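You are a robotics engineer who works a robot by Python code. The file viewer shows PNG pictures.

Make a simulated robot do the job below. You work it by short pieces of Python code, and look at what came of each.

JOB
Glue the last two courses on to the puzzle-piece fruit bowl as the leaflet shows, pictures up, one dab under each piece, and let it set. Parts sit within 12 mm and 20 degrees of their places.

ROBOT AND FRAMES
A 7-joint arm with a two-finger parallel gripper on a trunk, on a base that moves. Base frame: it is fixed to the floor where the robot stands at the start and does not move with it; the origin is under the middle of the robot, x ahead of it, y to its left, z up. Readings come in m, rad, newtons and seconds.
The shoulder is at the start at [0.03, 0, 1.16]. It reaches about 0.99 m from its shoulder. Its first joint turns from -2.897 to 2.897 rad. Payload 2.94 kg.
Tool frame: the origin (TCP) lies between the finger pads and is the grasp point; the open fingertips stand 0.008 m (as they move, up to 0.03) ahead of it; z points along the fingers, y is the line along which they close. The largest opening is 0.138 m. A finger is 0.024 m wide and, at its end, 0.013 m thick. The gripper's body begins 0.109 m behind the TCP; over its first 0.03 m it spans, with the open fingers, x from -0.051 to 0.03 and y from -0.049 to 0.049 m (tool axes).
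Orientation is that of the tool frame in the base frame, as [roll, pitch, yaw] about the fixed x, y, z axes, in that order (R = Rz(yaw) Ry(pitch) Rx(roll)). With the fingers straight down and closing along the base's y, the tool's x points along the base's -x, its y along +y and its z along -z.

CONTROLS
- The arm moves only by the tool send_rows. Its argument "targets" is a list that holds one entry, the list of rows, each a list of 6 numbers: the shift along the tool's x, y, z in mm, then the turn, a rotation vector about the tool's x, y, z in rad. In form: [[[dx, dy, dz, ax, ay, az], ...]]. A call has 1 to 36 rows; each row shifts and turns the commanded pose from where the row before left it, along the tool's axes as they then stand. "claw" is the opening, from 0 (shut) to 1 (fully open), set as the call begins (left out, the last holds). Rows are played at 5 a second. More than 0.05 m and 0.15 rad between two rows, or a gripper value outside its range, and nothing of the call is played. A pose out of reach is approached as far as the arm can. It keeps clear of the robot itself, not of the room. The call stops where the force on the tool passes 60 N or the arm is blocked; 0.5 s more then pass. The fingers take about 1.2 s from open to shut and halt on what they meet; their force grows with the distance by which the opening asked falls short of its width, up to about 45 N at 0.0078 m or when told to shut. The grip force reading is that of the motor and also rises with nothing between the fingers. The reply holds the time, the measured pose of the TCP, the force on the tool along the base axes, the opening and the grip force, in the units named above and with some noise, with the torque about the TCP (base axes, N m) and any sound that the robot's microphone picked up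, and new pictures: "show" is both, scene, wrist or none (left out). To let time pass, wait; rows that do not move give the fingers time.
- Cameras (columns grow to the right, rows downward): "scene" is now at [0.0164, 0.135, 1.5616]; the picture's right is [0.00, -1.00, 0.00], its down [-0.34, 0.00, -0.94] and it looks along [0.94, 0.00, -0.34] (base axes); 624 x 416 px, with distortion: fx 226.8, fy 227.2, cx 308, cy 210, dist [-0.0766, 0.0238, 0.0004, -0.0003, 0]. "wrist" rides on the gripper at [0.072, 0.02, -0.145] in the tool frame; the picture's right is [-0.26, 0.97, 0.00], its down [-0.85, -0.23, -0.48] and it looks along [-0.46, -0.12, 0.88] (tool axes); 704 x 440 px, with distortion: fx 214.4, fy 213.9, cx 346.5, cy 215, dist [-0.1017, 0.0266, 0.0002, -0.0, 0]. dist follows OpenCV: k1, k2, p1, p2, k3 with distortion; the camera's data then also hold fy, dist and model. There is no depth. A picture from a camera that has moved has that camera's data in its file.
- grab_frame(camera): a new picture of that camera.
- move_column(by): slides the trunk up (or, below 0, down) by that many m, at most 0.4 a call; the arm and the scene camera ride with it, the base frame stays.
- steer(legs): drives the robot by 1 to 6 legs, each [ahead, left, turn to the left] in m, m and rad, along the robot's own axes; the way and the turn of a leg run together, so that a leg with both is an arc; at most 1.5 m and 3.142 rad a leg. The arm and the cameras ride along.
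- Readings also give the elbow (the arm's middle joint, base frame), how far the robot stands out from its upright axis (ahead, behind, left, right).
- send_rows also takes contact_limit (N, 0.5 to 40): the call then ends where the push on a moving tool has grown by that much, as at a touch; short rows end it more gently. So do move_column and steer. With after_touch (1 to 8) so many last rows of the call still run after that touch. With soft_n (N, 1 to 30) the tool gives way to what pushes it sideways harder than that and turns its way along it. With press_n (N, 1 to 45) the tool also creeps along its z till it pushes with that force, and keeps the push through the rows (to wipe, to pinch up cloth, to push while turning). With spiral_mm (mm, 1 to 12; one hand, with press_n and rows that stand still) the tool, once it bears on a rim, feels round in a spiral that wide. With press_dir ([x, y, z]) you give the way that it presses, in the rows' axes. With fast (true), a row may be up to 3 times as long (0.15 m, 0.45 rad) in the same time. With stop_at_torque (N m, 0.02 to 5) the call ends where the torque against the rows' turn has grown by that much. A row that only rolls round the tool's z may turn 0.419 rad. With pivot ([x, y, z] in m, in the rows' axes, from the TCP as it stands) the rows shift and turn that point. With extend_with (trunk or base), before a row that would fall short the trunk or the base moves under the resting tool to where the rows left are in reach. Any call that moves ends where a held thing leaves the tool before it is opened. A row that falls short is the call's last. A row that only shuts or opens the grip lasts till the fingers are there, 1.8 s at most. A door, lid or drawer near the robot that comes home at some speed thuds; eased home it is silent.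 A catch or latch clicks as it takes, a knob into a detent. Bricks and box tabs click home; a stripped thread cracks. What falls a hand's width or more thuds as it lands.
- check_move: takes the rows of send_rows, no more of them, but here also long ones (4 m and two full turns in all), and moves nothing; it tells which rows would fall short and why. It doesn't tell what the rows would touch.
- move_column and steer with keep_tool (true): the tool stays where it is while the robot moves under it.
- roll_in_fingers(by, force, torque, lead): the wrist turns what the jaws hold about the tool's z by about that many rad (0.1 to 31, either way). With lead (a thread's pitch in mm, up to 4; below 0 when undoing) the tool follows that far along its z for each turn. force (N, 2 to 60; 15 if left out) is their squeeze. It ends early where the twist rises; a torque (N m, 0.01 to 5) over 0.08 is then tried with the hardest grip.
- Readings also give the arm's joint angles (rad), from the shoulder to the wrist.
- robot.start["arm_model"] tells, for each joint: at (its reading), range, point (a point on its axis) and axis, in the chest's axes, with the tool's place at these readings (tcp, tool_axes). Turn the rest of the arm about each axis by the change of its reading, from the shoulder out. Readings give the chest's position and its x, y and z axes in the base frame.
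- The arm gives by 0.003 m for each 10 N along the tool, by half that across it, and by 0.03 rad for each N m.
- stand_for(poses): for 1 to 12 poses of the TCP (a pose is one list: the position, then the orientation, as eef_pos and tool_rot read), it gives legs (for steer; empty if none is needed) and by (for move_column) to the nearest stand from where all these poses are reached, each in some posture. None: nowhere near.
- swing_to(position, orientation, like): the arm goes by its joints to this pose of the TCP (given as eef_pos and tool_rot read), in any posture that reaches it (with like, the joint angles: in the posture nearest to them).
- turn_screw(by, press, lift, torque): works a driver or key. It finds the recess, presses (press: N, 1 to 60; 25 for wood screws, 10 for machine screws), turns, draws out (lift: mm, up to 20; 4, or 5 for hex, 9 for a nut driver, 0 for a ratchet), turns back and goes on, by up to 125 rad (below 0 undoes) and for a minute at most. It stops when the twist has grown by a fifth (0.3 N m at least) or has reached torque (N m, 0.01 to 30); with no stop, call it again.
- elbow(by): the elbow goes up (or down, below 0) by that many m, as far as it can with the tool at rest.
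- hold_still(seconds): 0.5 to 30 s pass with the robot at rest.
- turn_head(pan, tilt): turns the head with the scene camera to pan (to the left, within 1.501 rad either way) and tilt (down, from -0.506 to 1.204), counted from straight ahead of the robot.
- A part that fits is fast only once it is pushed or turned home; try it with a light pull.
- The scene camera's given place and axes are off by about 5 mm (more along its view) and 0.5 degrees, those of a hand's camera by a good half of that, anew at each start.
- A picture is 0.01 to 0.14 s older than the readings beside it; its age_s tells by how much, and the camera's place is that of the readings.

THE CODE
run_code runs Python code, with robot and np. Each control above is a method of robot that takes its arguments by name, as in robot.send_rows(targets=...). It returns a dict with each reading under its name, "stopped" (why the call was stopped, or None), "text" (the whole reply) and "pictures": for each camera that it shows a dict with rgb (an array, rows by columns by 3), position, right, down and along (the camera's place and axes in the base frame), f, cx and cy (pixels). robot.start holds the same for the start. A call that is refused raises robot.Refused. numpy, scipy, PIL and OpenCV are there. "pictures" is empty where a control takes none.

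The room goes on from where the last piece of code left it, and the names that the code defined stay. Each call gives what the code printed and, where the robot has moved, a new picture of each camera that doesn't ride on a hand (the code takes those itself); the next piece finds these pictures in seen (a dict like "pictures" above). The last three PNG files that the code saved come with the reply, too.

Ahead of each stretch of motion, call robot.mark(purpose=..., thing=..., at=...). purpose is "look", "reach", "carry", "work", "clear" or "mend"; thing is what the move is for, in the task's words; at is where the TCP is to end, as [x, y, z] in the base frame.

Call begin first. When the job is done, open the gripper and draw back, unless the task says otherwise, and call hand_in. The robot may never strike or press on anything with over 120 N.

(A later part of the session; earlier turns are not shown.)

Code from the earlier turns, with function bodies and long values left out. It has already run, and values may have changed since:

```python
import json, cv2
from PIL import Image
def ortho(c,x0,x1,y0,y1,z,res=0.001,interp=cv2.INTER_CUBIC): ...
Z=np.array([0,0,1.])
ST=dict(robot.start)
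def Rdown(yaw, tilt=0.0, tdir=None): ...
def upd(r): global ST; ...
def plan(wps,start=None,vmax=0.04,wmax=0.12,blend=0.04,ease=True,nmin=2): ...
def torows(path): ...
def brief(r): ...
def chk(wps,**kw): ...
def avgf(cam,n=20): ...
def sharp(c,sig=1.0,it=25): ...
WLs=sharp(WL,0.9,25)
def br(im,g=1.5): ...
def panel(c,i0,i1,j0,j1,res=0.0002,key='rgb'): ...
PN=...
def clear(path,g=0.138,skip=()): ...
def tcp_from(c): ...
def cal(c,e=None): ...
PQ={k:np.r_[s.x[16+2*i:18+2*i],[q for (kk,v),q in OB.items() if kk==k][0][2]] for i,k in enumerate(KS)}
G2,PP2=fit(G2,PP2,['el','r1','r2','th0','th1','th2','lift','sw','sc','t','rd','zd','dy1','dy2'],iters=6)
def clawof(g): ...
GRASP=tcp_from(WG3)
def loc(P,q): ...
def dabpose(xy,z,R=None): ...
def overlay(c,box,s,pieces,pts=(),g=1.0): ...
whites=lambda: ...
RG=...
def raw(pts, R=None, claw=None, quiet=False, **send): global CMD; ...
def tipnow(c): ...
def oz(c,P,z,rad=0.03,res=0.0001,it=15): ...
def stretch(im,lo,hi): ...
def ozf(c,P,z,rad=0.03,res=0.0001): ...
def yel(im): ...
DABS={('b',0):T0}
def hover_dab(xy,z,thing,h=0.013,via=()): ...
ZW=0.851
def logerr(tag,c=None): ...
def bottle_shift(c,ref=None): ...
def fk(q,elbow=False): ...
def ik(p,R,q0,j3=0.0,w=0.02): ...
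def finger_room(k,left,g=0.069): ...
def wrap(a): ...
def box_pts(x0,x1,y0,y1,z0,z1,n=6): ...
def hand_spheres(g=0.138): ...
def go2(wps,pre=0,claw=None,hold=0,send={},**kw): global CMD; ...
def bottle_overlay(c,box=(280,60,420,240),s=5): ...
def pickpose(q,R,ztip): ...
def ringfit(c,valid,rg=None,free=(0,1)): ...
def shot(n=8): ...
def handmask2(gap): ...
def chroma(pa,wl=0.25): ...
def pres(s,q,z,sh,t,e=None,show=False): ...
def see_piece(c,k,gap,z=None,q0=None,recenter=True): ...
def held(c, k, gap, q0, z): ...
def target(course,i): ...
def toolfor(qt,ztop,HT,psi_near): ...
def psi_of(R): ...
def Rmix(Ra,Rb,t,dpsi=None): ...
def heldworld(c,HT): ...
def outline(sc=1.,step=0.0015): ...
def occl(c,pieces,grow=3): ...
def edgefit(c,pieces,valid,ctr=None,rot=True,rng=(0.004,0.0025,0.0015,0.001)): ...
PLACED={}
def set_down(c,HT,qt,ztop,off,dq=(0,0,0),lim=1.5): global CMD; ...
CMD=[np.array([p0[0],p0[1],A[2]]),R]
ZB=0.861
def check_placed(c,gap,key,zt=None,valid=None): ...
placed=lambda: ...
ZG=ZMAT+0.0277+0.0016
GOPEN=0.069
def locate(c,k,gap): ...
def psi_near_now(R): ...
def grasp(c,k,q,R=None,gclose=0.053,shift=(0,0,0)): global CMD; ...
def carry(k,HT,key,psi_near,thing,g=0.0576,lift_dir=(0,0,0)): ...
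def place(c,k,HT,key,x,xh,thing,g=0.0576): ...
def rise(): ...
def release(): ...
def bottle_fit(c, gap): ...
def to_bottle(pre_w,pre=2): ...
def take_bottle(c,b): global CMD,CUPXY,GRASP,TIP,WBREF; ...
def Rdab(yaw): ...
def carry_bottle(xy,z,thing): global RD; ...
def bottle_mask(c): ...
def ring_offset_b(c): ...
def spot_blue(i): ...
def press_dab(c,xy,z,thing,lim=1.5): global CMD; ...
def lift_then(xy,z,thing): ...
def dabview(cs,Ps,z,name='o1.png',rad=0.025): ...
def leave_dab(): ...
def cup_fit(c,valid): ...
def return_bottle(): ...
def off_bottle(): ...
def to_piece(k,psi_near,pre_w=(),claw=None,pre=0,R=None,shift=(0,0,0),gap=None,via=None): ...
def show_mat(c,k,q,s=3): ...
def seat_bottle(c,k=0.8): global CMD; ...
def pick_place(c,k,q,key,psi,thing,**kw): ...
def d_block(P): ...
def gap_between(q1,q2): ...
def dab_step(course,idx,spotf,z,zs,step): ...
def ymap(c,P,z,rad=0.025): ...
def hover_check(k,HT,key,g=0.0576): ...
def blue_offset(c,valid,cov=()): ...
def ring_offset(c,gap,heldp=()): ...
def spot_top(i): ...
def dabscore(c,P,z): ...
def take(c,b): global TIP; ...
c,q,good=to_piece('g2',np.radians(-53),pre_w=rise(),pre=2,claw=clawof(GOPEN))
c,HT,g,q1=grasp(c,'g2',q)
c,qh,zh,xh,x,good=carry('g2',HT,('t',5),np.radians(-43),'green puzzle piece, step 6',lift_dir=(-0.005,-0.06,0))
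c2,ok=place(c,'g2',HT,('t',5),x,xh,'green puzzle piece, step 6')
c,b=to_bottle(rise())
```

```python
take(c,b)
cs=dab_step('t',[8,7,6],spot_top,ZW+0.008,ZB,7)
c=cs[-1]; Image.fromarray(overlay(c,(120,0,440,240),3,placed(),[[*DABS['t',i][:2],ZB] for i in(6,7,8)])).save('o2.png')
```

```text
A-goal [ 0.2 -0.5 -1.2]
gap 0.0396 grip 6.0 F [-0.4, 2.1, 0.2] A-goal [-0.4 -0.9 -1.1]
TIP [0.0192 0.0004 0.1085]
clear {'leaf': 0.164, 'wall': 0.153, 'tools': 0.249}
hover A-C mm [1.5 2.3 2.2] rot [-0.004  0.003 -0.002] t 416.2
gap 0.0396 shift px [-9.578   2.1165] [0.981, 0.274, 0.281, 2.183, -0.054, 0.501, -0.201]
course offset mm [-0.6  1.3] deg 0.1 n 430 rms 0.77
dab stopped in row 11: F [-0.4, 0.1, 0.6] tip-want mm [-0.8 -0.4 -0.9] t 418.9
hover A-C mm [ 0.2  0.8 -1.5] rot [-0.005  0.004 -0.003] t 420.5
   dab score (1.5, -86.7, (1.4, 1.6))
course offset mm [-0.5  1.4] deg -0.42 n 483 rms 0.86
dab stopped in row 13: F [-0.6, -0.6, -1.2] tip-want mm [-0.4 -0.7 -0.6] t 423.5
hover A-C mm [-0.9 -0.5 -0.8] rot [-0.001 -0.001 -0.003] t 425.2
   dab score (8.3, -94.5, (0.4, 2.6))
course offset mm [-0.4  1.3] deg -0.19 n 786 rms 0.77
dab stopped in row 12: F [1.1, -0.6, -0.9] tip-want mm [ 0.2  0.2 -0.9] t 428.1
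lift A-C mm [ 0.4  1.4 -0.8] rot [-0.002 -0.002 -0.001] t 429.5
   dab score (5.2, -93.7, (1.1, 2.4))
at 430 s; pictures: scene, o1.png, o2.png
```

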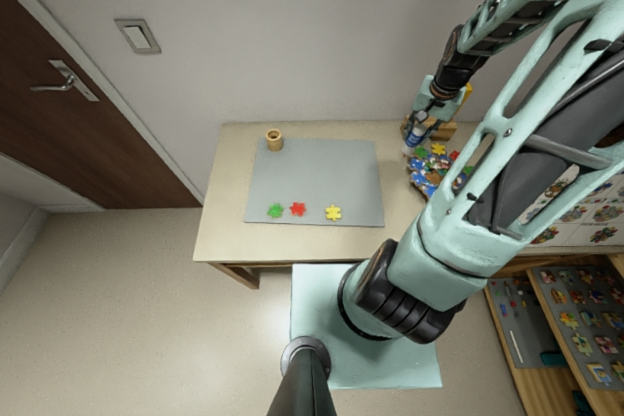

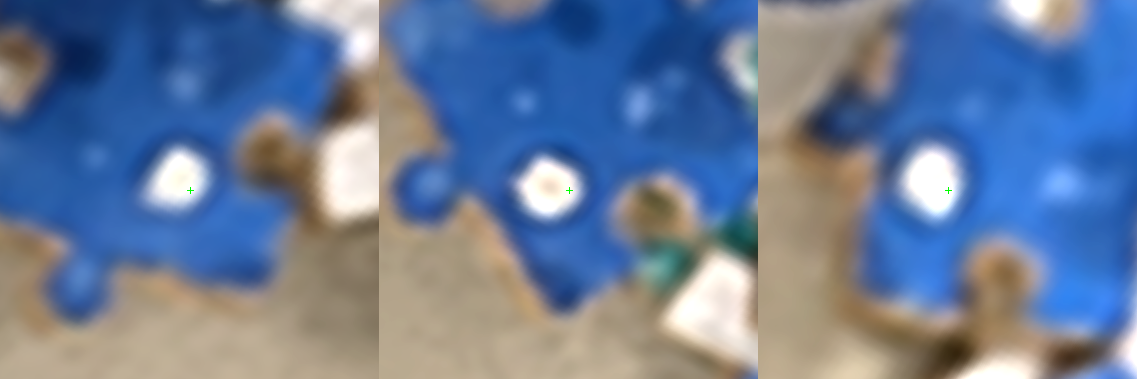

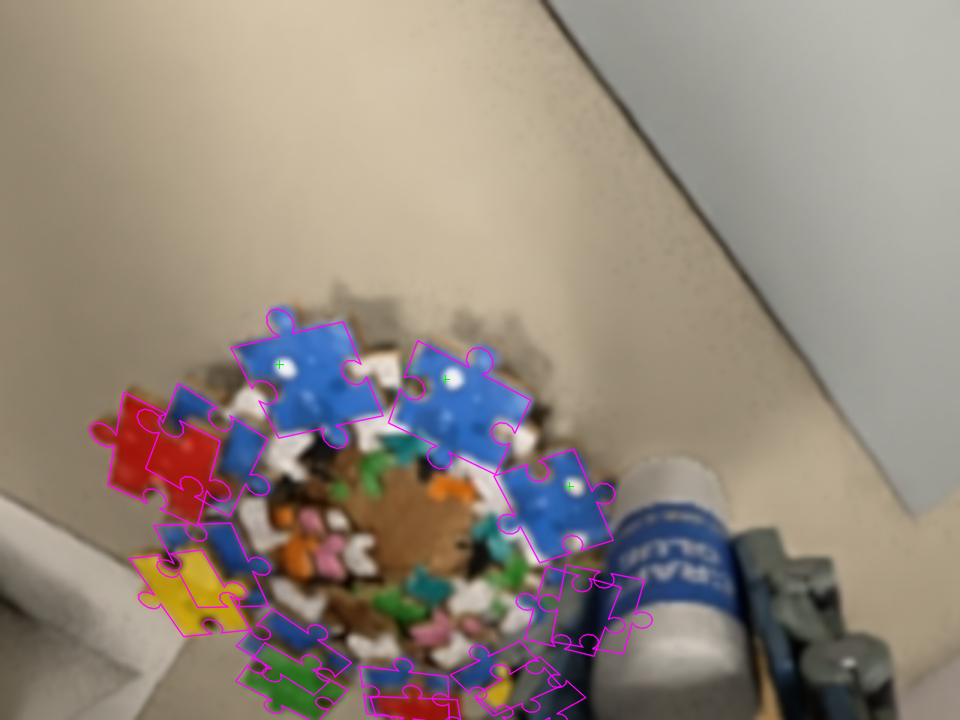

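```python
c,xc,sh=return_bottle(); assert np.abs(sh).max()<1.5
p0=CMD[0].copy(); d=np.r_[(GRASP[0]-tcp_from(c)[0])[:2]*0.7,0]; zt=GRASP[0][2]+0.021; n=9
robot.mark(purpose='carry',thing='glue bottle, into its cup',at=[float(v) for v in GRASP[0]])
r=raw([np.r_[(p0+d*min(1,j/2))[:2],p0[2]+(zt-p0[2])*j/n] for j in range(1,n+1)],contact_limit=3,quiet=True); c=shot(3); print(r['stopped'],(tcp_from(c)[0]-GRASP[0])*1e3)
ok=seat_bottle(c,0.8); assert ok
c,q,good=to_piece('g1',np.radians(90),pre_w=off_bottle(),pre=2,claw=clawof(GOPEN)); show_mat(c,'g1',q,2)
```

```text
over cup A-C mm [ 0.2  0.3 -3. ] rot [-0.002 -0.003 -0.003] t 432.7
shift px [-0.5128 -0.8155] cup-BOT [-0.4 -0. ] 29.5 42 tip-BOT [ 2.6 -0.6] [-0.202, 0.738, 0.382, 1.412, -0.415, 0.867, 0.546]
None [ 1.2663  0.5421 19.0867]
seat stopped in row 9:  of 11 corr [-1.  -0.4] A-grasp [-0.4  0.6 -1. ] F [-0.3, 0.4, -0.5] t 437.2
clear {'leaf': 0.633, 'wall': 0.184, 'tools': 0.465, 'glue': 0.026} room ('r1', np.float64(29.8)) psi 90
hover g1 A-C mm [-0.1  3.9 -2.3] rot [-0.006  0.002 -0.008] t 441.5
g1 seen-map [-0.6  0.8  0.2] cost 2.51 frac 1.00 colour fill 0.99
   edge [ 0.5 -1.1  0.9] 107 0.92
True [-0.215, 0.639, 0.552, 2.201, -0.726, 0.492, 0.042]
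at 442 s; pictures: scene, o1.png
```

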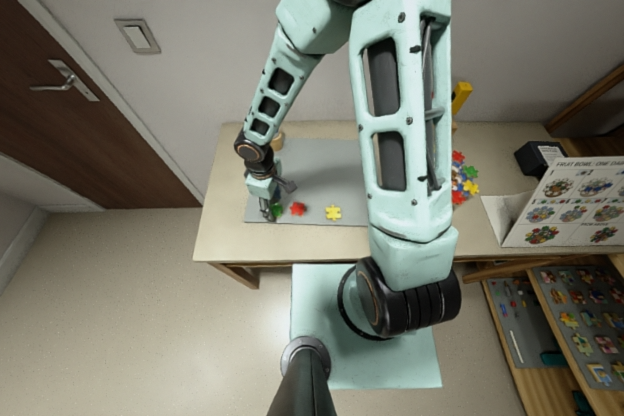

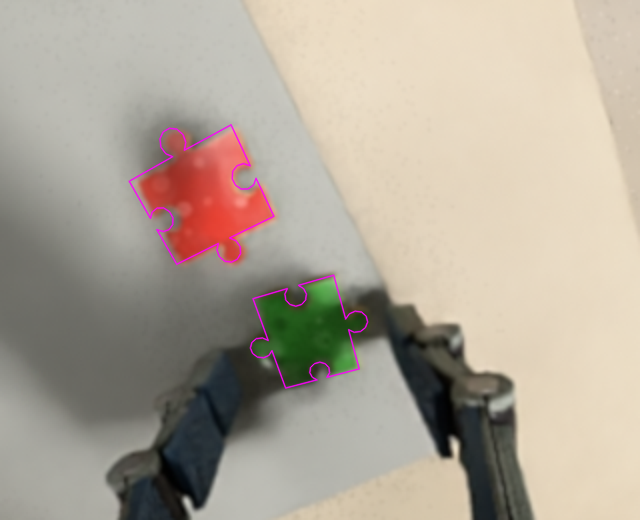

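```python
assert good
pick_place(c,'g1',q,('t',8),77,'green puzzle piece, step 7')
qy=PQ['y1']; Ry=Rdown(qy[2]+np.pi/2)
chk([(CMD[0]+Z*0.036,CMD[1]),(np.r_[qy[:2]+[0.026,-0.065],0.915],Ry),(np.r_[qy[:2],ZG+0.036],Ry),(np.r_[qy[:2],ZG],Ry),(np.r_[qy[:2],ZG+0.02],Ry)]); print(ST['joint angles'])
```

```text
down A-goal [ 0.2 -0.2  3.3] None F [-0.6, 0.4, -1.3]
closed A-goal [-0.3 -1.7 -0.2] gap 0.0574 grip 17.2 F [-0.2, -0.5, -0.3] t 443.9
   in hand [-0.2 -1.4 -0.7] 98 0.71
   HT [-0.4  0.2 21.1]
clear {'leaf': 0.131, 'wall': 0.365, 'tools': 0.228, 'glue': 0.189} 0.129 psi 78
hover A-C mm [-0.2  0.6  1. ] rot [-0.001 -0.002  0.002] t 447.7
gap 0.0574 joints [1.185, 0.607, 0.578, 2.044, -0.548, 0.648, -1.337]
   held [ 0.1 -0.   1.2] 109 0.53
course offset mm [-0.9  1. ] deg 0.25 n 921 rms 0.78
('t', 4) radial 1.6 tang 1.2 mm, turn 0.3 deg, n 119 rms 0.62
('t', 5) radial -0.3 tang 0.5 mm, turn 0.7 deg, n 0 rms 0.00
down stopped in row 13: corr [-0.9  0.6] -1.1 top z 0.8691 F [0.0, -0.6, -0.2] t 450.7
course offset mm [-1.5  0.3] deg 0.09 n 934 rms 0.68
('t', 8) radial -0.0 tang -0.3 turn -0.4 dz 0.1
every row is in reach
[1.162, 0.63, 0.548, 2.051, -0.567, 0.614, -1.299]
at 451 s; pictures: scene, hover_t8.png
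```

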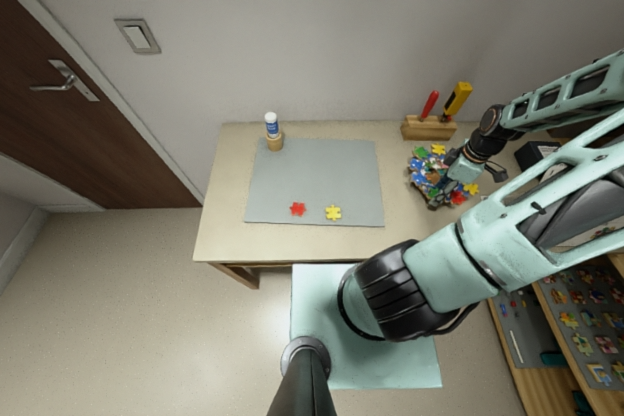

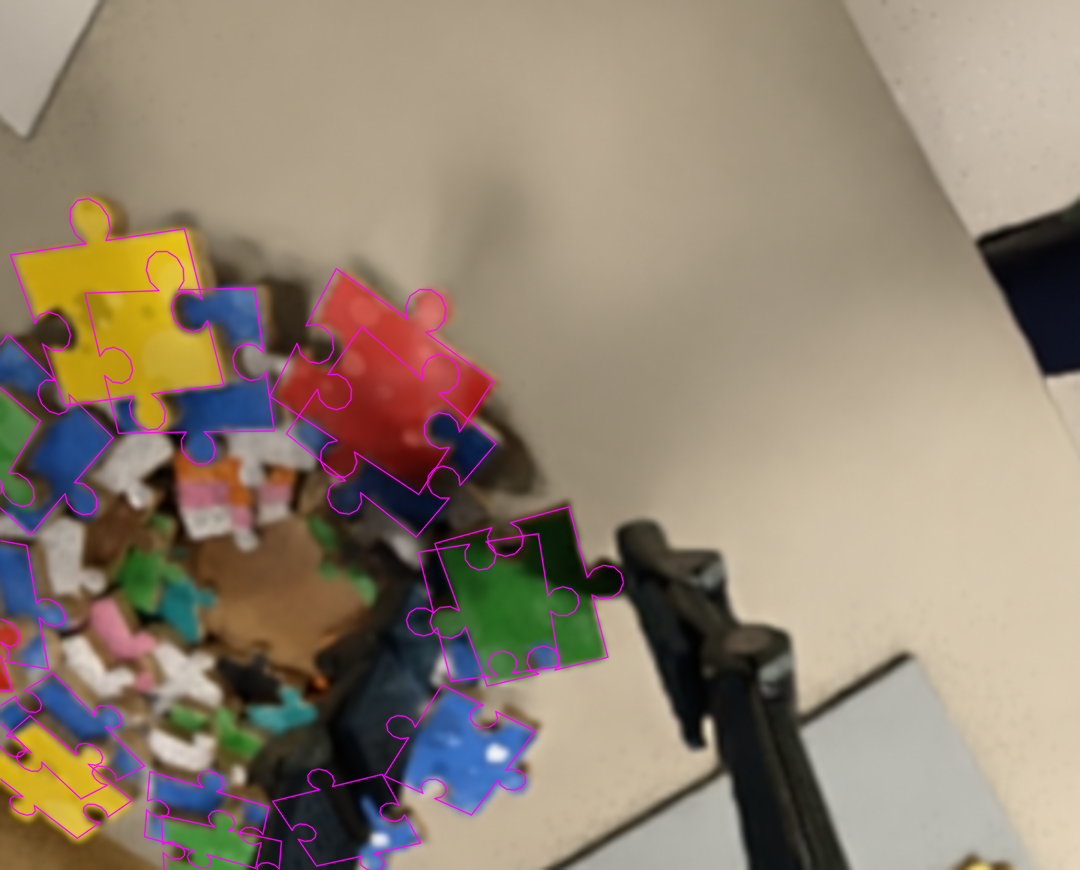

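```python
c,q,good=to_piece('y1',np.radians(108),pre_w=rise(),pre=2,claw=clawof(GOPEN)); show_mat(c,'y1',q,2); print(ST['trunk travel left (down, up)'],ST['elbow'])
```

```text
clear {'leaf': 0.131, 'wall': 0.365, 'tools': 0.222, 'glue': 0.264} room ('r1', np.float64(72.9)) psi 108
hover y1 A-C mm [-0.1  2.  -0.7] rot [-0.004 -0.001 -0.006] t 454.6
y1 seen-map [ 0.8 -1.3  0.7] cost 2.29 frac 1.00 colour fill 1.00
   edge [-0.3 -0.2  0.5] 119 0.47
True [0.284, 0.496, 0.508, 2.498, -0.873, 0.312, -0.607]
[-0.379, 0.075] [0.4131, 0.2191, 1.4611]
at 455 s; pictures: scene, o1.png
```

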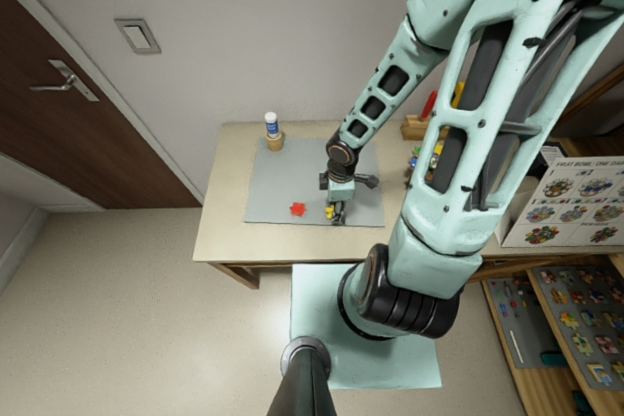

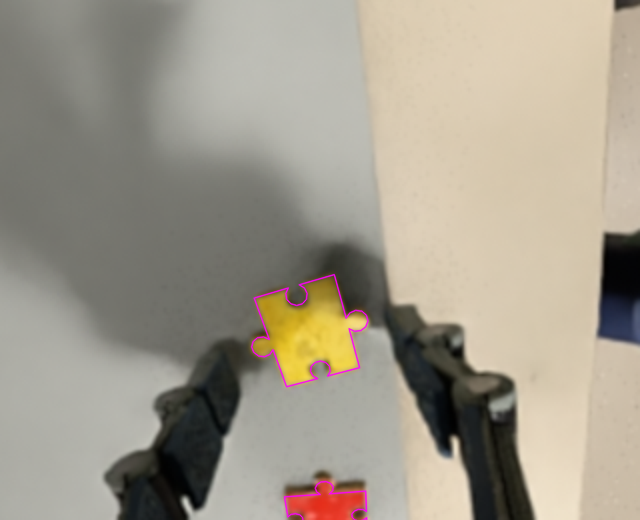

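```python
assert good
pick_place(c,'y1',q,('t',7),37,'yellow puzzle piece, step 7')
c,q,good=to_piece('r1',np.radians(8),pre_w=rise(),pre=2,claw=clawof(GOPEN)) if False else (None,None,None)
```

```text
down A-goal [-0.8  0.8  0.8] None F [0.1, 0.6, 0.0]
closed A-goal [-0.7  0.8  0.8] gap 0.0577 grip 17.9 F [-0.3, 0.4, 0.0] t 457.3
   in hand [-0.4  0.1  0.3] 110 0.41
   HT [ 0.6  0.4 22.1]
clear {'leaf': 0.198, 'wall': 0.317, 'tools': 0.192, 'glue': 0.264} 0.198 psi 37
hover A-C mm [-1.5  0.9  1. ] rot [-0.001 -0.005  0.   ] t 460.8
gap 0.0577 joints [0.892, 0.586, 0.415, 1.998, -0.391, 0.632, -0.597]
   held [-0.3 -0.4 -0.4] 110 0.62
course offset mm [-2.4  1.3] deg 0.13 n 964 rms 0.67
('t', 5) radial -0.9 tang 3.0 mm, turn 2.9 deg, n 45 rms 0.54
('t', 8) radial 2.6 tang -1.3 mm, turn 0.5 deg, n 119 rms 0.65
down stopped in row 8:  corr [-1.3  1.1] 0.5 top z 0.8697 F [-0.6, 0.6, -0.7] t 462.9
course offset mm [-1.6  0.9] deg 0.01 n 979 rms 0.78
('t', 7) radial 1.2 tang -0.3 turn 0.1 dz 0.7
at 463 s; pictures: scene, hover_t7.png
```

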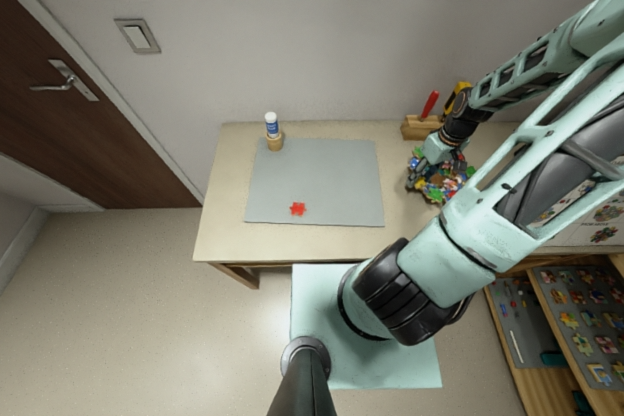

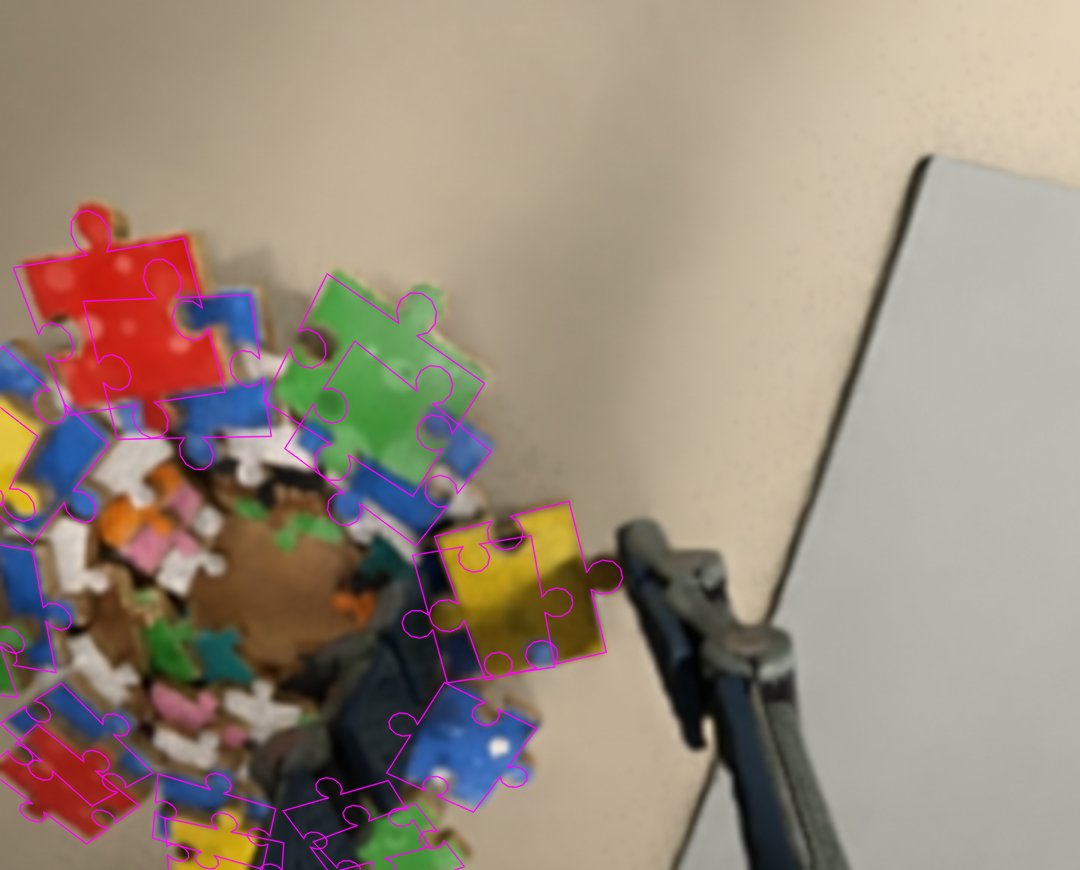

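```python
c,q,good=to_piece('r1',np.radians(8),pre_w=rise(),pre=2,claw=clawof(GOPEN)); show_mat(c,'r1',q,2) if False else None
```

```text
Traceback (most recent call last):
  File "code111", line 2, in <module>
    c,q,good=to_piece('r1',np.radians(8),pre_w=rise(),pre=2,claw=clawof(GOPEN)); show_mat(c,'r1',q,2) if False else None
             ~~~~~~~~^^^^^^^^^^^^^^^^^^^^^^^^^^^^^^^^^^^^^^^^^^^^^^^^^^^^^^^^^^
  File "code77", line 25, in to_piece
    pth=plan(w); cl=clear(pth[4:] if ps[2]>0.97 else pth,gap); print('clear',cl,'room',finger_room(k,LEFT),'psi',round(np.degrees(psi)))
                                                                                       ~~~~~~~~~~~^^^^^^^^
  File "code49", line 19, in finger_room
    P=np.array([toworld(q,p) for p in pts]); d={o:sdf(*loc(P,PQ[o]),SH).min() for o in left if o!=k}; o=min(d,key=d.get); return o,round(d[o]*1e3,1)
                                                                                                        ~~~^^^^^^^^^^^^^
ValueError: min() iterable argument is empty
at 463 s; pictures: none, as the robot has not moved
```

```python
_fr=finger_room
def finger_room(k,left,g=0.069): return _fr(k,left,g) if len(left)>1 else None
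c,q,good=to_piece('r1',np.radians(8),pre_w=rise(),pre=2,claw=clawof(GOPEN)); show_mat(c,'r1',q,2)
assert good
pick_place(c,'r1',q,('t',6),-3,'red puzzle piece, step 7')
```

```text
clear {'leaf': 0.199, 'wall': 0.318, 'tools': 0.191, 'glue': 0.204} room None psi 8
hover r1 A-C mm [ 0.2  1.  -0.7] rot [-0.002 -0.001  0.   ] t 466.9
r1 seen-map [-0.6  0.9 -0. ] cost 2.01 frac 1.00 colour fill 1.00
   edge [-0.3 -0.  -0.7] 119 0.64
True [-0.291, 0.52, 0.246, 2.33, -0.391, 0.33, 0.997]
down A-goal [ 1.8  0.2 -0.2] None F [-0.3, 0.1, 0.2]
closed A-goal [ 1.9  0.2 -0.3] gap 0.0575 grip 17.1 F [-0.4, -0.4, 0.2] t 469.5
   in hand [0.4 0.7 0.1] 111 0.7
   HT [ 1.4  0.6 21. ]
clear {'leaf': 0.232, 'wall': 0.251, 'tools': 0.15, 'glue': 0.201} 0.229 psi -3
hover A-C mm [-0.1  1.9  1.5] rot [-0.003 -0.006 -0.001] t 472.9
gap 0.0575 joints [0.665, 0.677, 0.253, 1.778, -0.248, 0.71, 0.033]
   held [ 0.7 -0.5  0.7] 109 0.62
course offset mm [-0.7  1.5] deg 0.03 n 991 rms 0.71
('t', 8) radial 1.3 tang -2.0 mm, turn 0.1 deg, n 119 rms 0.55
('t', 7) radial 2.6 tang -0.9 mm, turn 0.2 deg, n 119 rms 0.48
down stopped in row 12: corr [-1.5  0.9] -0.6 top z 0.8688 F [0.7, -0.7, 1.2] t 475.7
course offset mm [-1.   2.5] deg -0.08 n 1003 rms 0.71
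('t', 6) radial -0.6 tang 0.0 turn -0.3 dz -0.2
at 476 s; pictures: scene, o1.png, hover_t6.png
```

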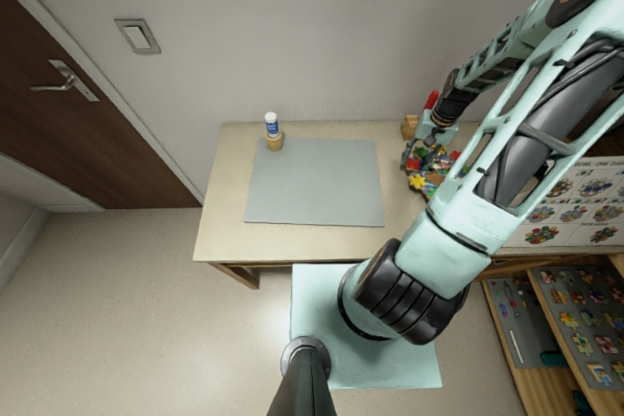

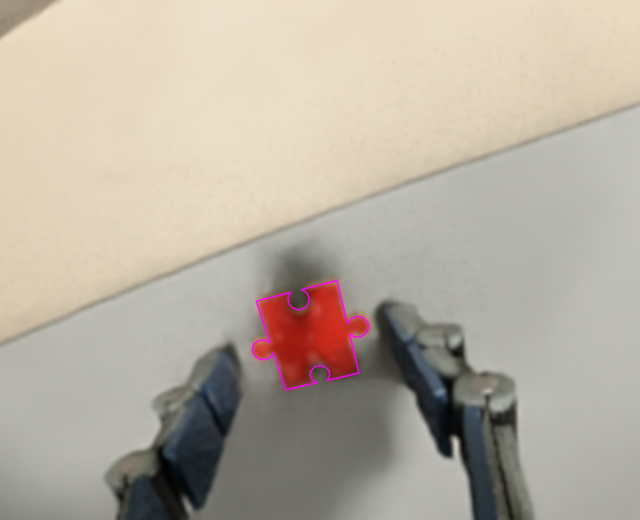

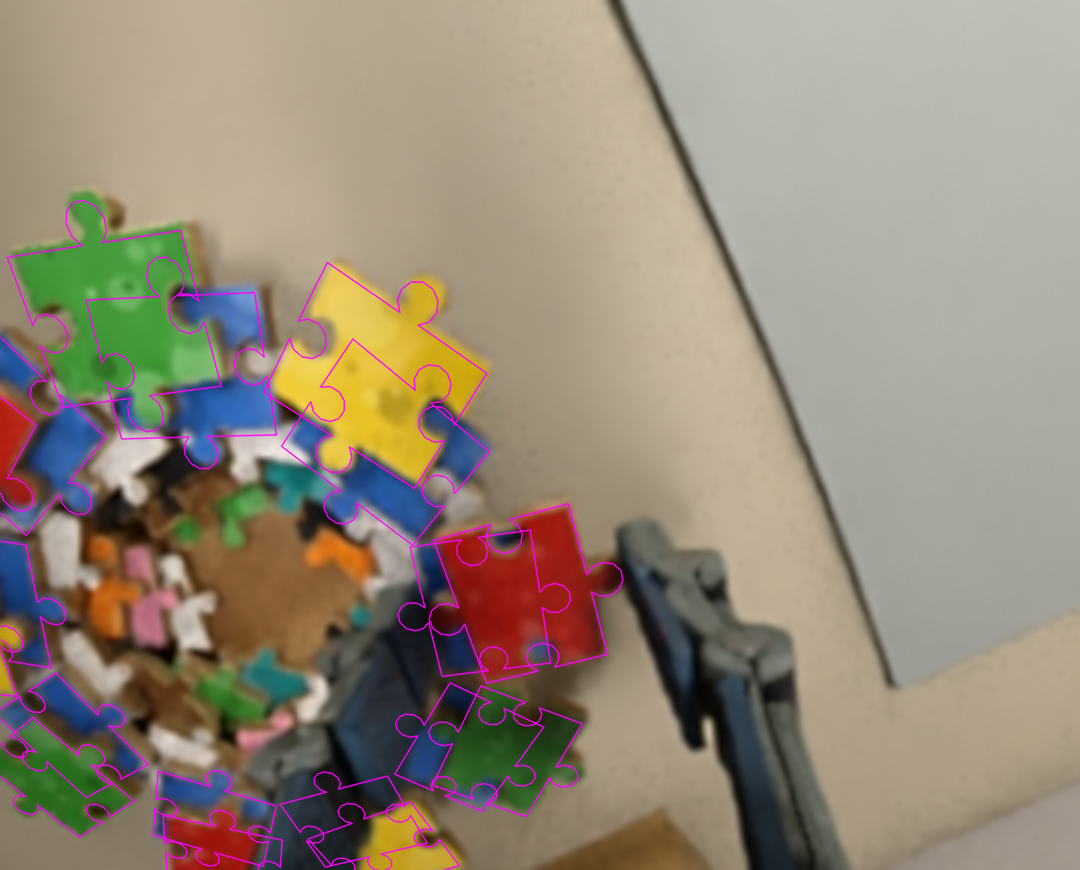

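```python
pV=np.array([0.775,0.025,0.985]); RV=Rdown(np.radians(-25))
w=rise()+[(pV,RV)]; print(clear(plan(w),GOPEN))
robot.mark(purpose='clear',thing='fruit bowl, to let the glue set',at=[float(v) for v in pV])
go2(w,pre=2,claw=clawof(GOPEN)); c=logerr('above',shot(20)); WF=c
def survey(c):
    hm=handmask2(GOPEN); xv=blue_offset(c,hm); out={}
    for key,v in PLACED.items():
        cov=[(u['q'],u['z'],1) for k,u in PLACED.items() if u['z']>v['z']+0.004]; q0=v['q']+np.r_[xv[:2],0]
        x,n,rms=edgefit(c,[(q0,v['z'],1)],hm&occl(c,cov,2),ctr=q0,rot=key[0]=='t'); q=q0+x; out[key]=q.copy(); q[:2]-=xv[:2]; qt=target(*key); d=np.array(loc(q[:2],qt))*1e3
        print(key,v['k'],'radial %.1f tang %.1f turn %.1f n %d'%(d[0],d[1],np.degrees(wrap(2*(q[2]-qt[2]))/2),n))
    return out
SV=survey(c)
o=ortho(cal(sharp(c,0.9,10)),RG[0]-0.15,RG[0]+0.15,RG[1]-0.15,RG[1]+0.15,0.866,0.3/700)[:700,:700]
o=cv2.warpAffine(o,cv2.getRotationMatrix2D((350,350),260.2-281.2,1),(700,700))
A_=panel(WLs,*PN['A'],0.00035/6); cx,cy,s_=PP2['A']; k=(700/300)/(s_*6)
A_=cv2.warpAffine(br(A_,1.8),np.array([[k,0,350-k*(cx+0.0)*6],[0,k,350-k*(cy+0.0)*6]]),(700,700))
Image.fromarray(np.hstack([o,A_])).save('final.png')
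```

```text
{'leaf': 0.173, 'wall': 0.196, 'tools': 0.089, 'glue': 0.409}
above A-C mm [ 0.5  0.7 -0.8] rot [ 0.002  0.001 -0.003] t 478.2
course offset mm [0.5 1.6] deg 0.09 n 1377 rms 0.77
('b', 0) b5 radial 0.8 tang 0.6 turn -0.4 n 59
('b', 1) b7 radial -2.5 tang 1.3 turn 0.5 n 57
('b', 2) b6 radial 1.0 tang 0.3 turn -0.4 n 52
('b', 3) b3 radial 2.0 tang 2.4 turn -0.1 n 40
('b', 4) b8 radial 0.3 tang -0.5 turn -0.4 n 46
('b', 5) b9 radial 0.6 tang -0.6 turn 0.7 n 47
('b', 6) b2 radial -2.0 tang -0.6 turn -1.1 n 56
('b', 7) b1 radial -2.9 tang -2.0 turn 0.1 n 62
('b', 8) b4 radial -0.8 tang -2.3 turn 0.4 n 64
('t', 2) g3 radial 0.8 tang 0.1 turn 1.3 n 101
('t', 1) y2 radial 0.9 tang 0.8 turn 0.2 n 119
('t', 0) r3 radial -0.0 tang -0.7 turn 0.5 n 119
('t', 3) r2 radial 0.4 tang -0.1 turn -0.5 n 52
('t', 4) y3 radial 0.3 tang 0.0 turn -0.0 n 118
('t', 5) g2 radial -0.2 tang 1.0 turn 0.6 n 117
('t', 8) g1 radial 0.1 tang -0.7 turn -0.1 n 118
('t', 7) y1 radial 0.6 tang -0.6 turn 0.3 n 113
('t', 6) r1 radial -0.4 tang 0.1 turn -0.7 n 106
at 478 s; pictures: scene, final.png
```

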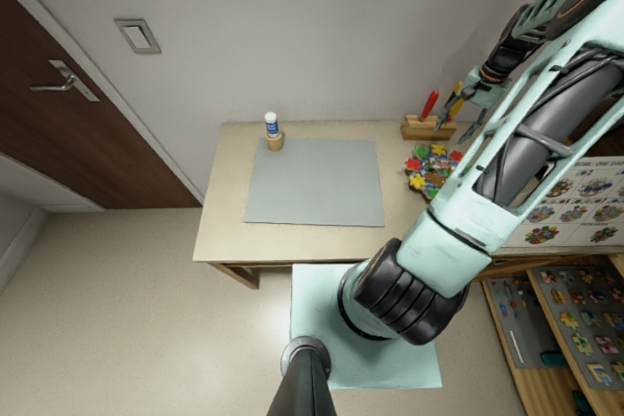

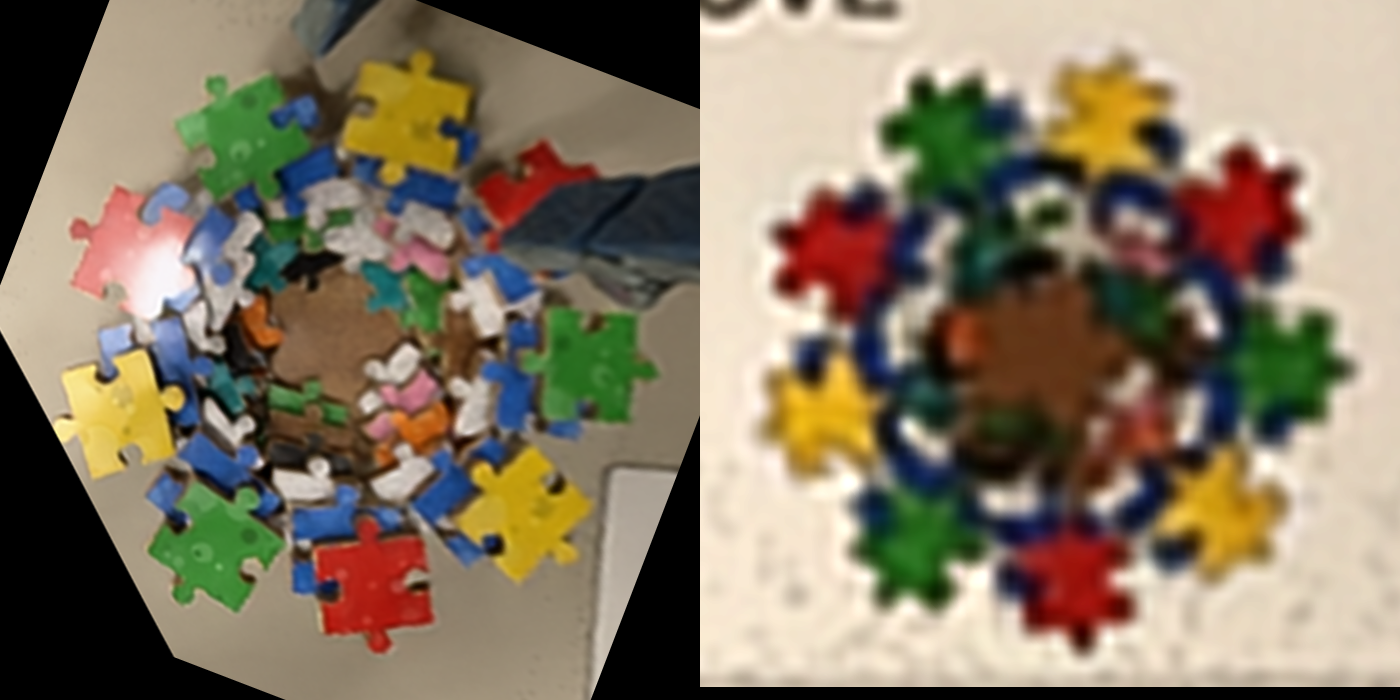

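```python
robot.mark(purpose='clear',thing='fruit bowl, let the glue set',at=[float(v) for v in pV])
for _ in range(4):
    r=upd(robot.hold_still(seconds=30))
brief(r); c=shot(12); SV2=survey(c)
print('largest change mm',max(np.linalg.norm(SV2[k][:2]-SV[k][:2]) for k in SV if k[0]=='t')*1e3)
```

```text
t 598.2 pos [0.7757, 0.0253, 0.9852] rot [3.141, 0.001, 2.705] F [0.2, 0.1, -0.7] gap 0.0698 grip 0.1 stopped None
   ['mean force: [-0.03, 0.0, 0.02]']
course offset mm [0.  0.7] deg 0.09 n 1379 rms 0.78
('b', 0) b5 radial 0.8 tang 0.6 turn -0.4 n 59
('b', 1) b7 radial -2.1 tang 1.5 turn 0.5 n 64
('b', 2) b6 radial -4.3 tang 0.1 turn -0.4 n 54
('b', 3) b3 radial 0.3 tang 2.4 turn -0.1 n 42
('b', 4) b8 radial 1.0 tang -0.4 turn -0.4 n 49
('b', 5) b9 radial 0.7 tang -1.0 turn 0.7 n 53
('b', 6) b2 radial -2.3 tang -0.7 turn -1.1 n 59
('b', 7) b1 radial -2.5 tang -2.2 turn 0.1 n 60
('b', 8) b4 radial -0.7 tang -2.0 turn 0.4 n 63
('t', 2) g3 radial 1.1 tang 0.1 turn 0.4 n 105
('t', 1) y2 radial 1.1 tang 0.9 turn 0.1 n 119
('t', 0) r3 radial 0.2 tang -0.6 turn 0.5 n 118
('t', 3) r2 radial 1.3 tang -0.0 turn -0.8 n 53
('t', 4) y3 radial 0.2 tang -0.1 turn -0.5 n 119
('t', 5) g2 radial -0.1 tang 1.0 turn 1.1 n 119
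('t', 8) g1 radial 0.3 tang -0.7 turn -0.1 n 119
('t', 7) y1 radial 0.8 tang -0.7 turn 0.3 n 112
('t', 6) r1 radial -0.2 tang 0.3 turn -0.6 n 107
largest change mm 1.4173426892689762
at 598 s; pictures: scene
```

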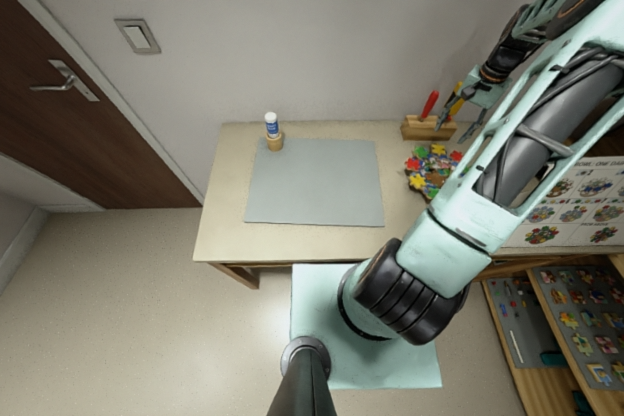

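```python
from PIL import Image
r = robot.grab_frame(camera='wrist')
im = r['pictures']['wrist']['rgb']
Image.fromarray(im).resize((1408,880), Image.LANCZOS).save('w_now.png')
r2 = robot.grab_frame(camera='scene')
im2 = r2['pictures']['scene']['rgb']
Image.fromarray(im2).resize((1248,832), Image.LANCZOS).save('s_now.png')
print(r['text'])
print(CMD)
```

```text
taken
[array([0.775, 0.025, 0.985]), array([[-0.9063,  0.4226,  0.    ],
       [ 0.4226,  0.9063,  0.    ],
       [ 0.    ,  0.    , -1.    ]])]
at 598 s; pictures: w_now.png, s_now.png
```

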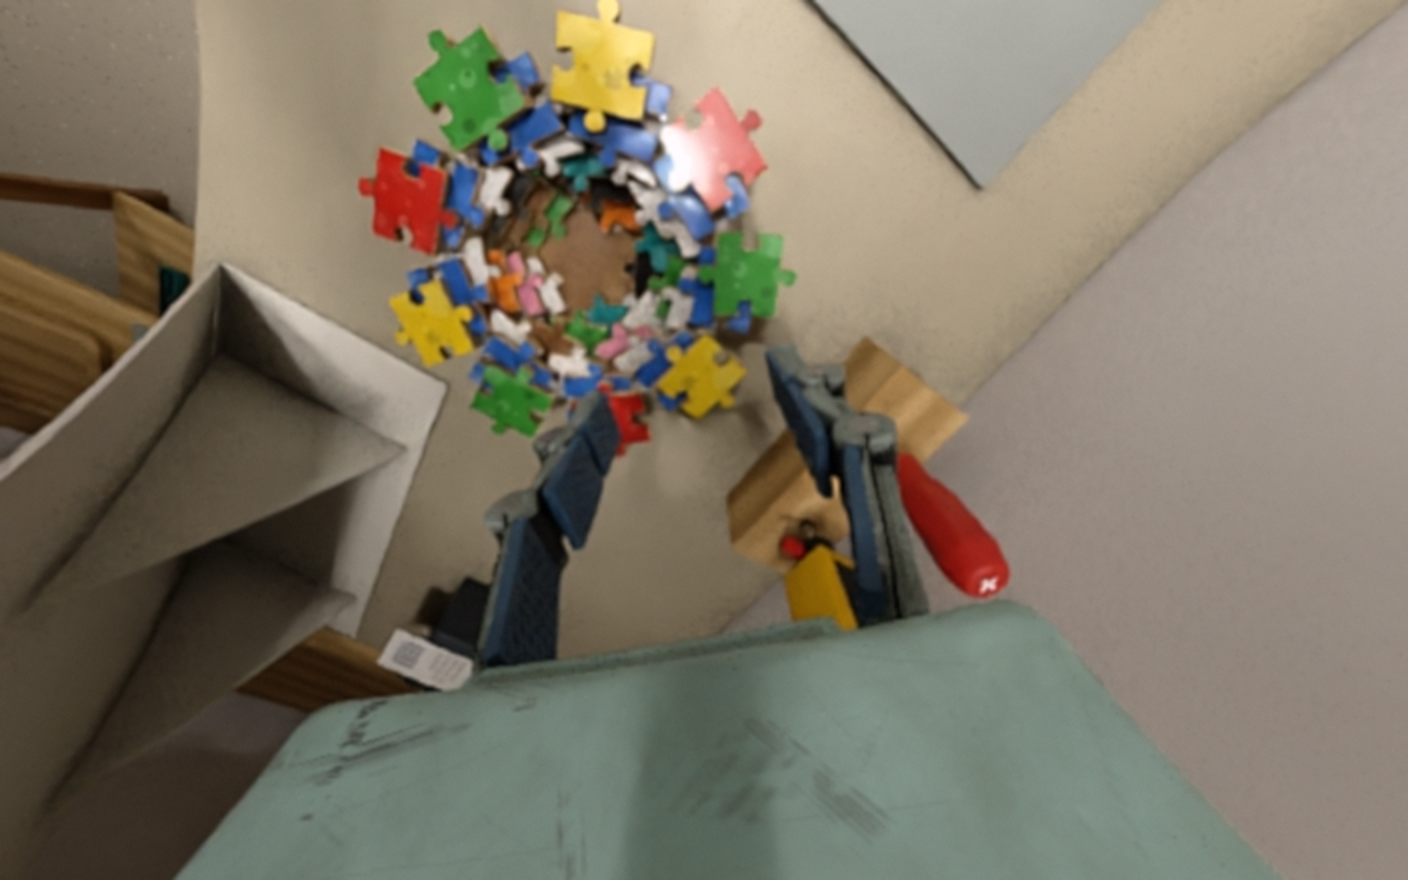

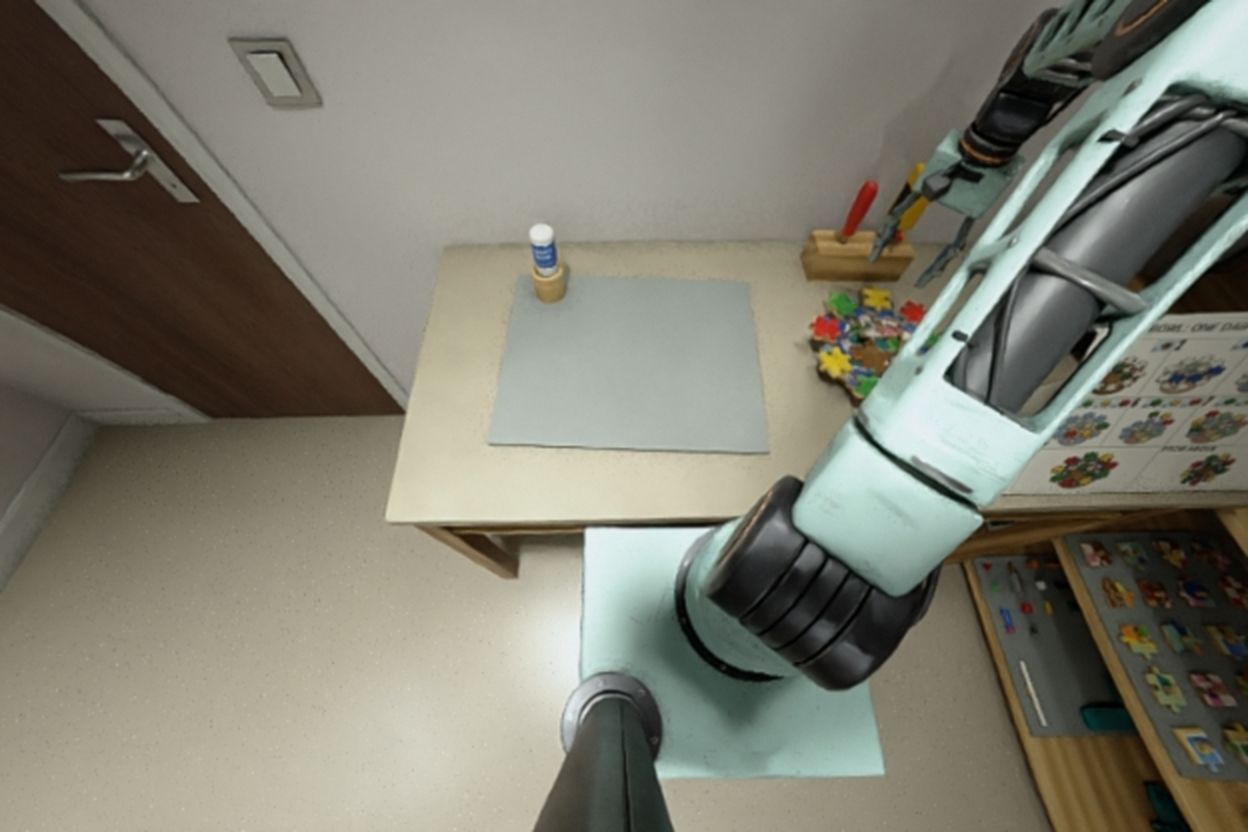

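```python
w=[(np.array([0.64,0.24,1.08]),Rdown(0))]
path=plan(w)
print(len(path), clear(path,0.138), clear(path,0.069))
print(robot.check_move(targets=[torows(path)])['text'])
```

```text
10 {'leaf': 0.138, 'wall': 0.195, 'tools': 0.08, 'glue': 0.281} {'leaf': 0.173, 'wall': 0.196, 'tools': 0.089, 'glue': 0.312}
every row is in reach
at 598 s; pictures: scene
```

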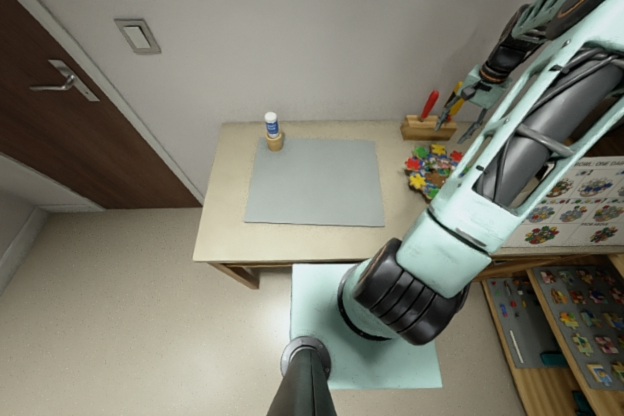

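```python
import cv2
a=avgf('wrist',6)['rgb'].astype(float)
for k in range(6):
    r=robot.hold_still(seconds=30)
    snd=[l for l in r['text'].split('\n') if 'sound' in l.lower() or 'heard' in l.lower()]
    print(r['time_s'], r['stopped'], snd)
b=avgf('wrist',6)['rgb'].astype(float)
d=np.abs(cv2.GaussianBlur(a,(0,0),1)-cv2.GaussianBlur(b,(0,0),1)).max(2)
print('diff over bowl: mean %.2f max %.1f'%(d[0:240,170:410].mean(), d[0:240,170:410].max()))
out=np.concatenate([a[0:240,170:410],b[0:240,170:410],np.repeat(np.clip(d[0:240,170:410,None]*5,0,255),3,2)],1).astype(np.uint8)
Image.fromarray(out).resize((1440,480),Image.LANCZOS).save('cmp.png')
```

```text
628.2 None []
658.2 None []
688.2 None []
718.2 None []
748.2 None []
778.2 None []
diff over bowl: mean 5.32 max 25.1
at 778 s; pictures: scene, cmp.png
```

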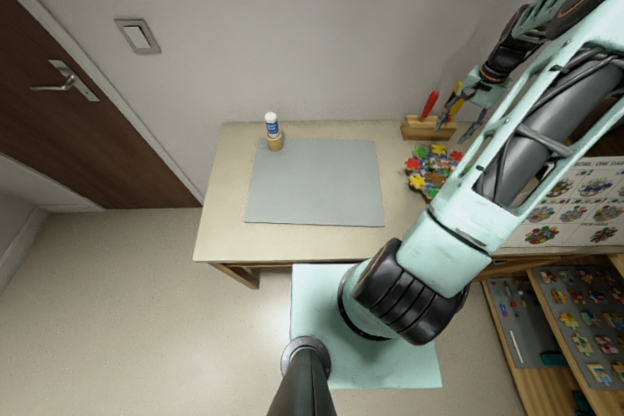

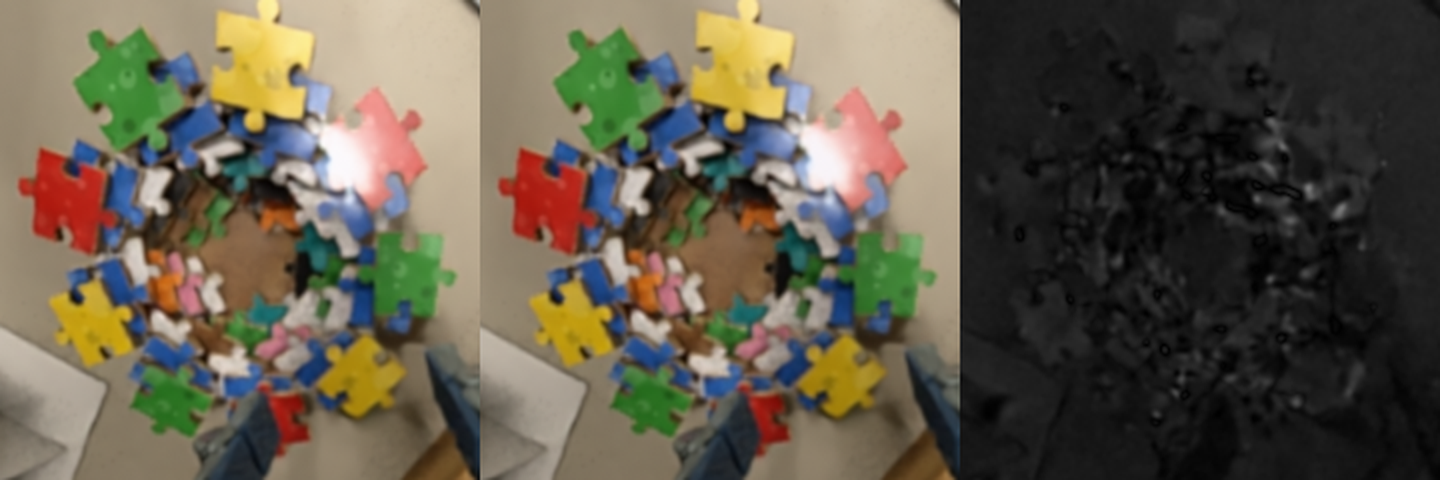

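```python
robot.mark(purpose='clear', thing='puzzle-piece fruit bowl', at=[0.64,0.24,1.08])
r=go2(w,claw=1.0)
print(r['text'])
c=avgf('wrist',4)
Image.fromarray(np.clip(c['rgb'],0,255).astype(np.uint8)).resize((1408,880), Image.LANCZOS).save('w_end.png')
c=avgf('scene',4)
Image.fromarray(np.clip(c['rgb'],0,255).astype(np.uint8)).resize((1248,832), Image.LANCZOS).save('s_end.png')
```

```text
time_s: 780.4
eef_pos: [0.6391, 0.2409, 1.0795]
tool_rot: [-3.134, 0.007, 3.141]
ft_force: [-0.7, 0.3, -0.4]
moment: [-0.01, -0.01, -0.03]
finger_gap: 0.1375
grip_force: 0.0
joint angles: [0.48, 0.213, 0.342, 1.918, -0.091, 1.019, 0.164]
elbow: [0.32, 0.1944, 1.5052]
joints allow a turn about the tool's z of: [2.967, -4.014]
trunk travel left (down, up): [-0.379, 0.075]
robot x, y, heading: [0.1905, 0.1994, 0.259]
stands out: [0.5, 0.283, 0.283, 0.283]
chest position: [0.1871, 0.1984, 1.1582]
chest axes: [[0.9664, 0.2572, 0.0], [-0.2572, 0.9664, -0.0001], [0.0, 0.0001, 1.0]]
head pan, tilt: [0.0, 1.098]
at 780 s; pictures: scene, w_end.png, s_end.png
```

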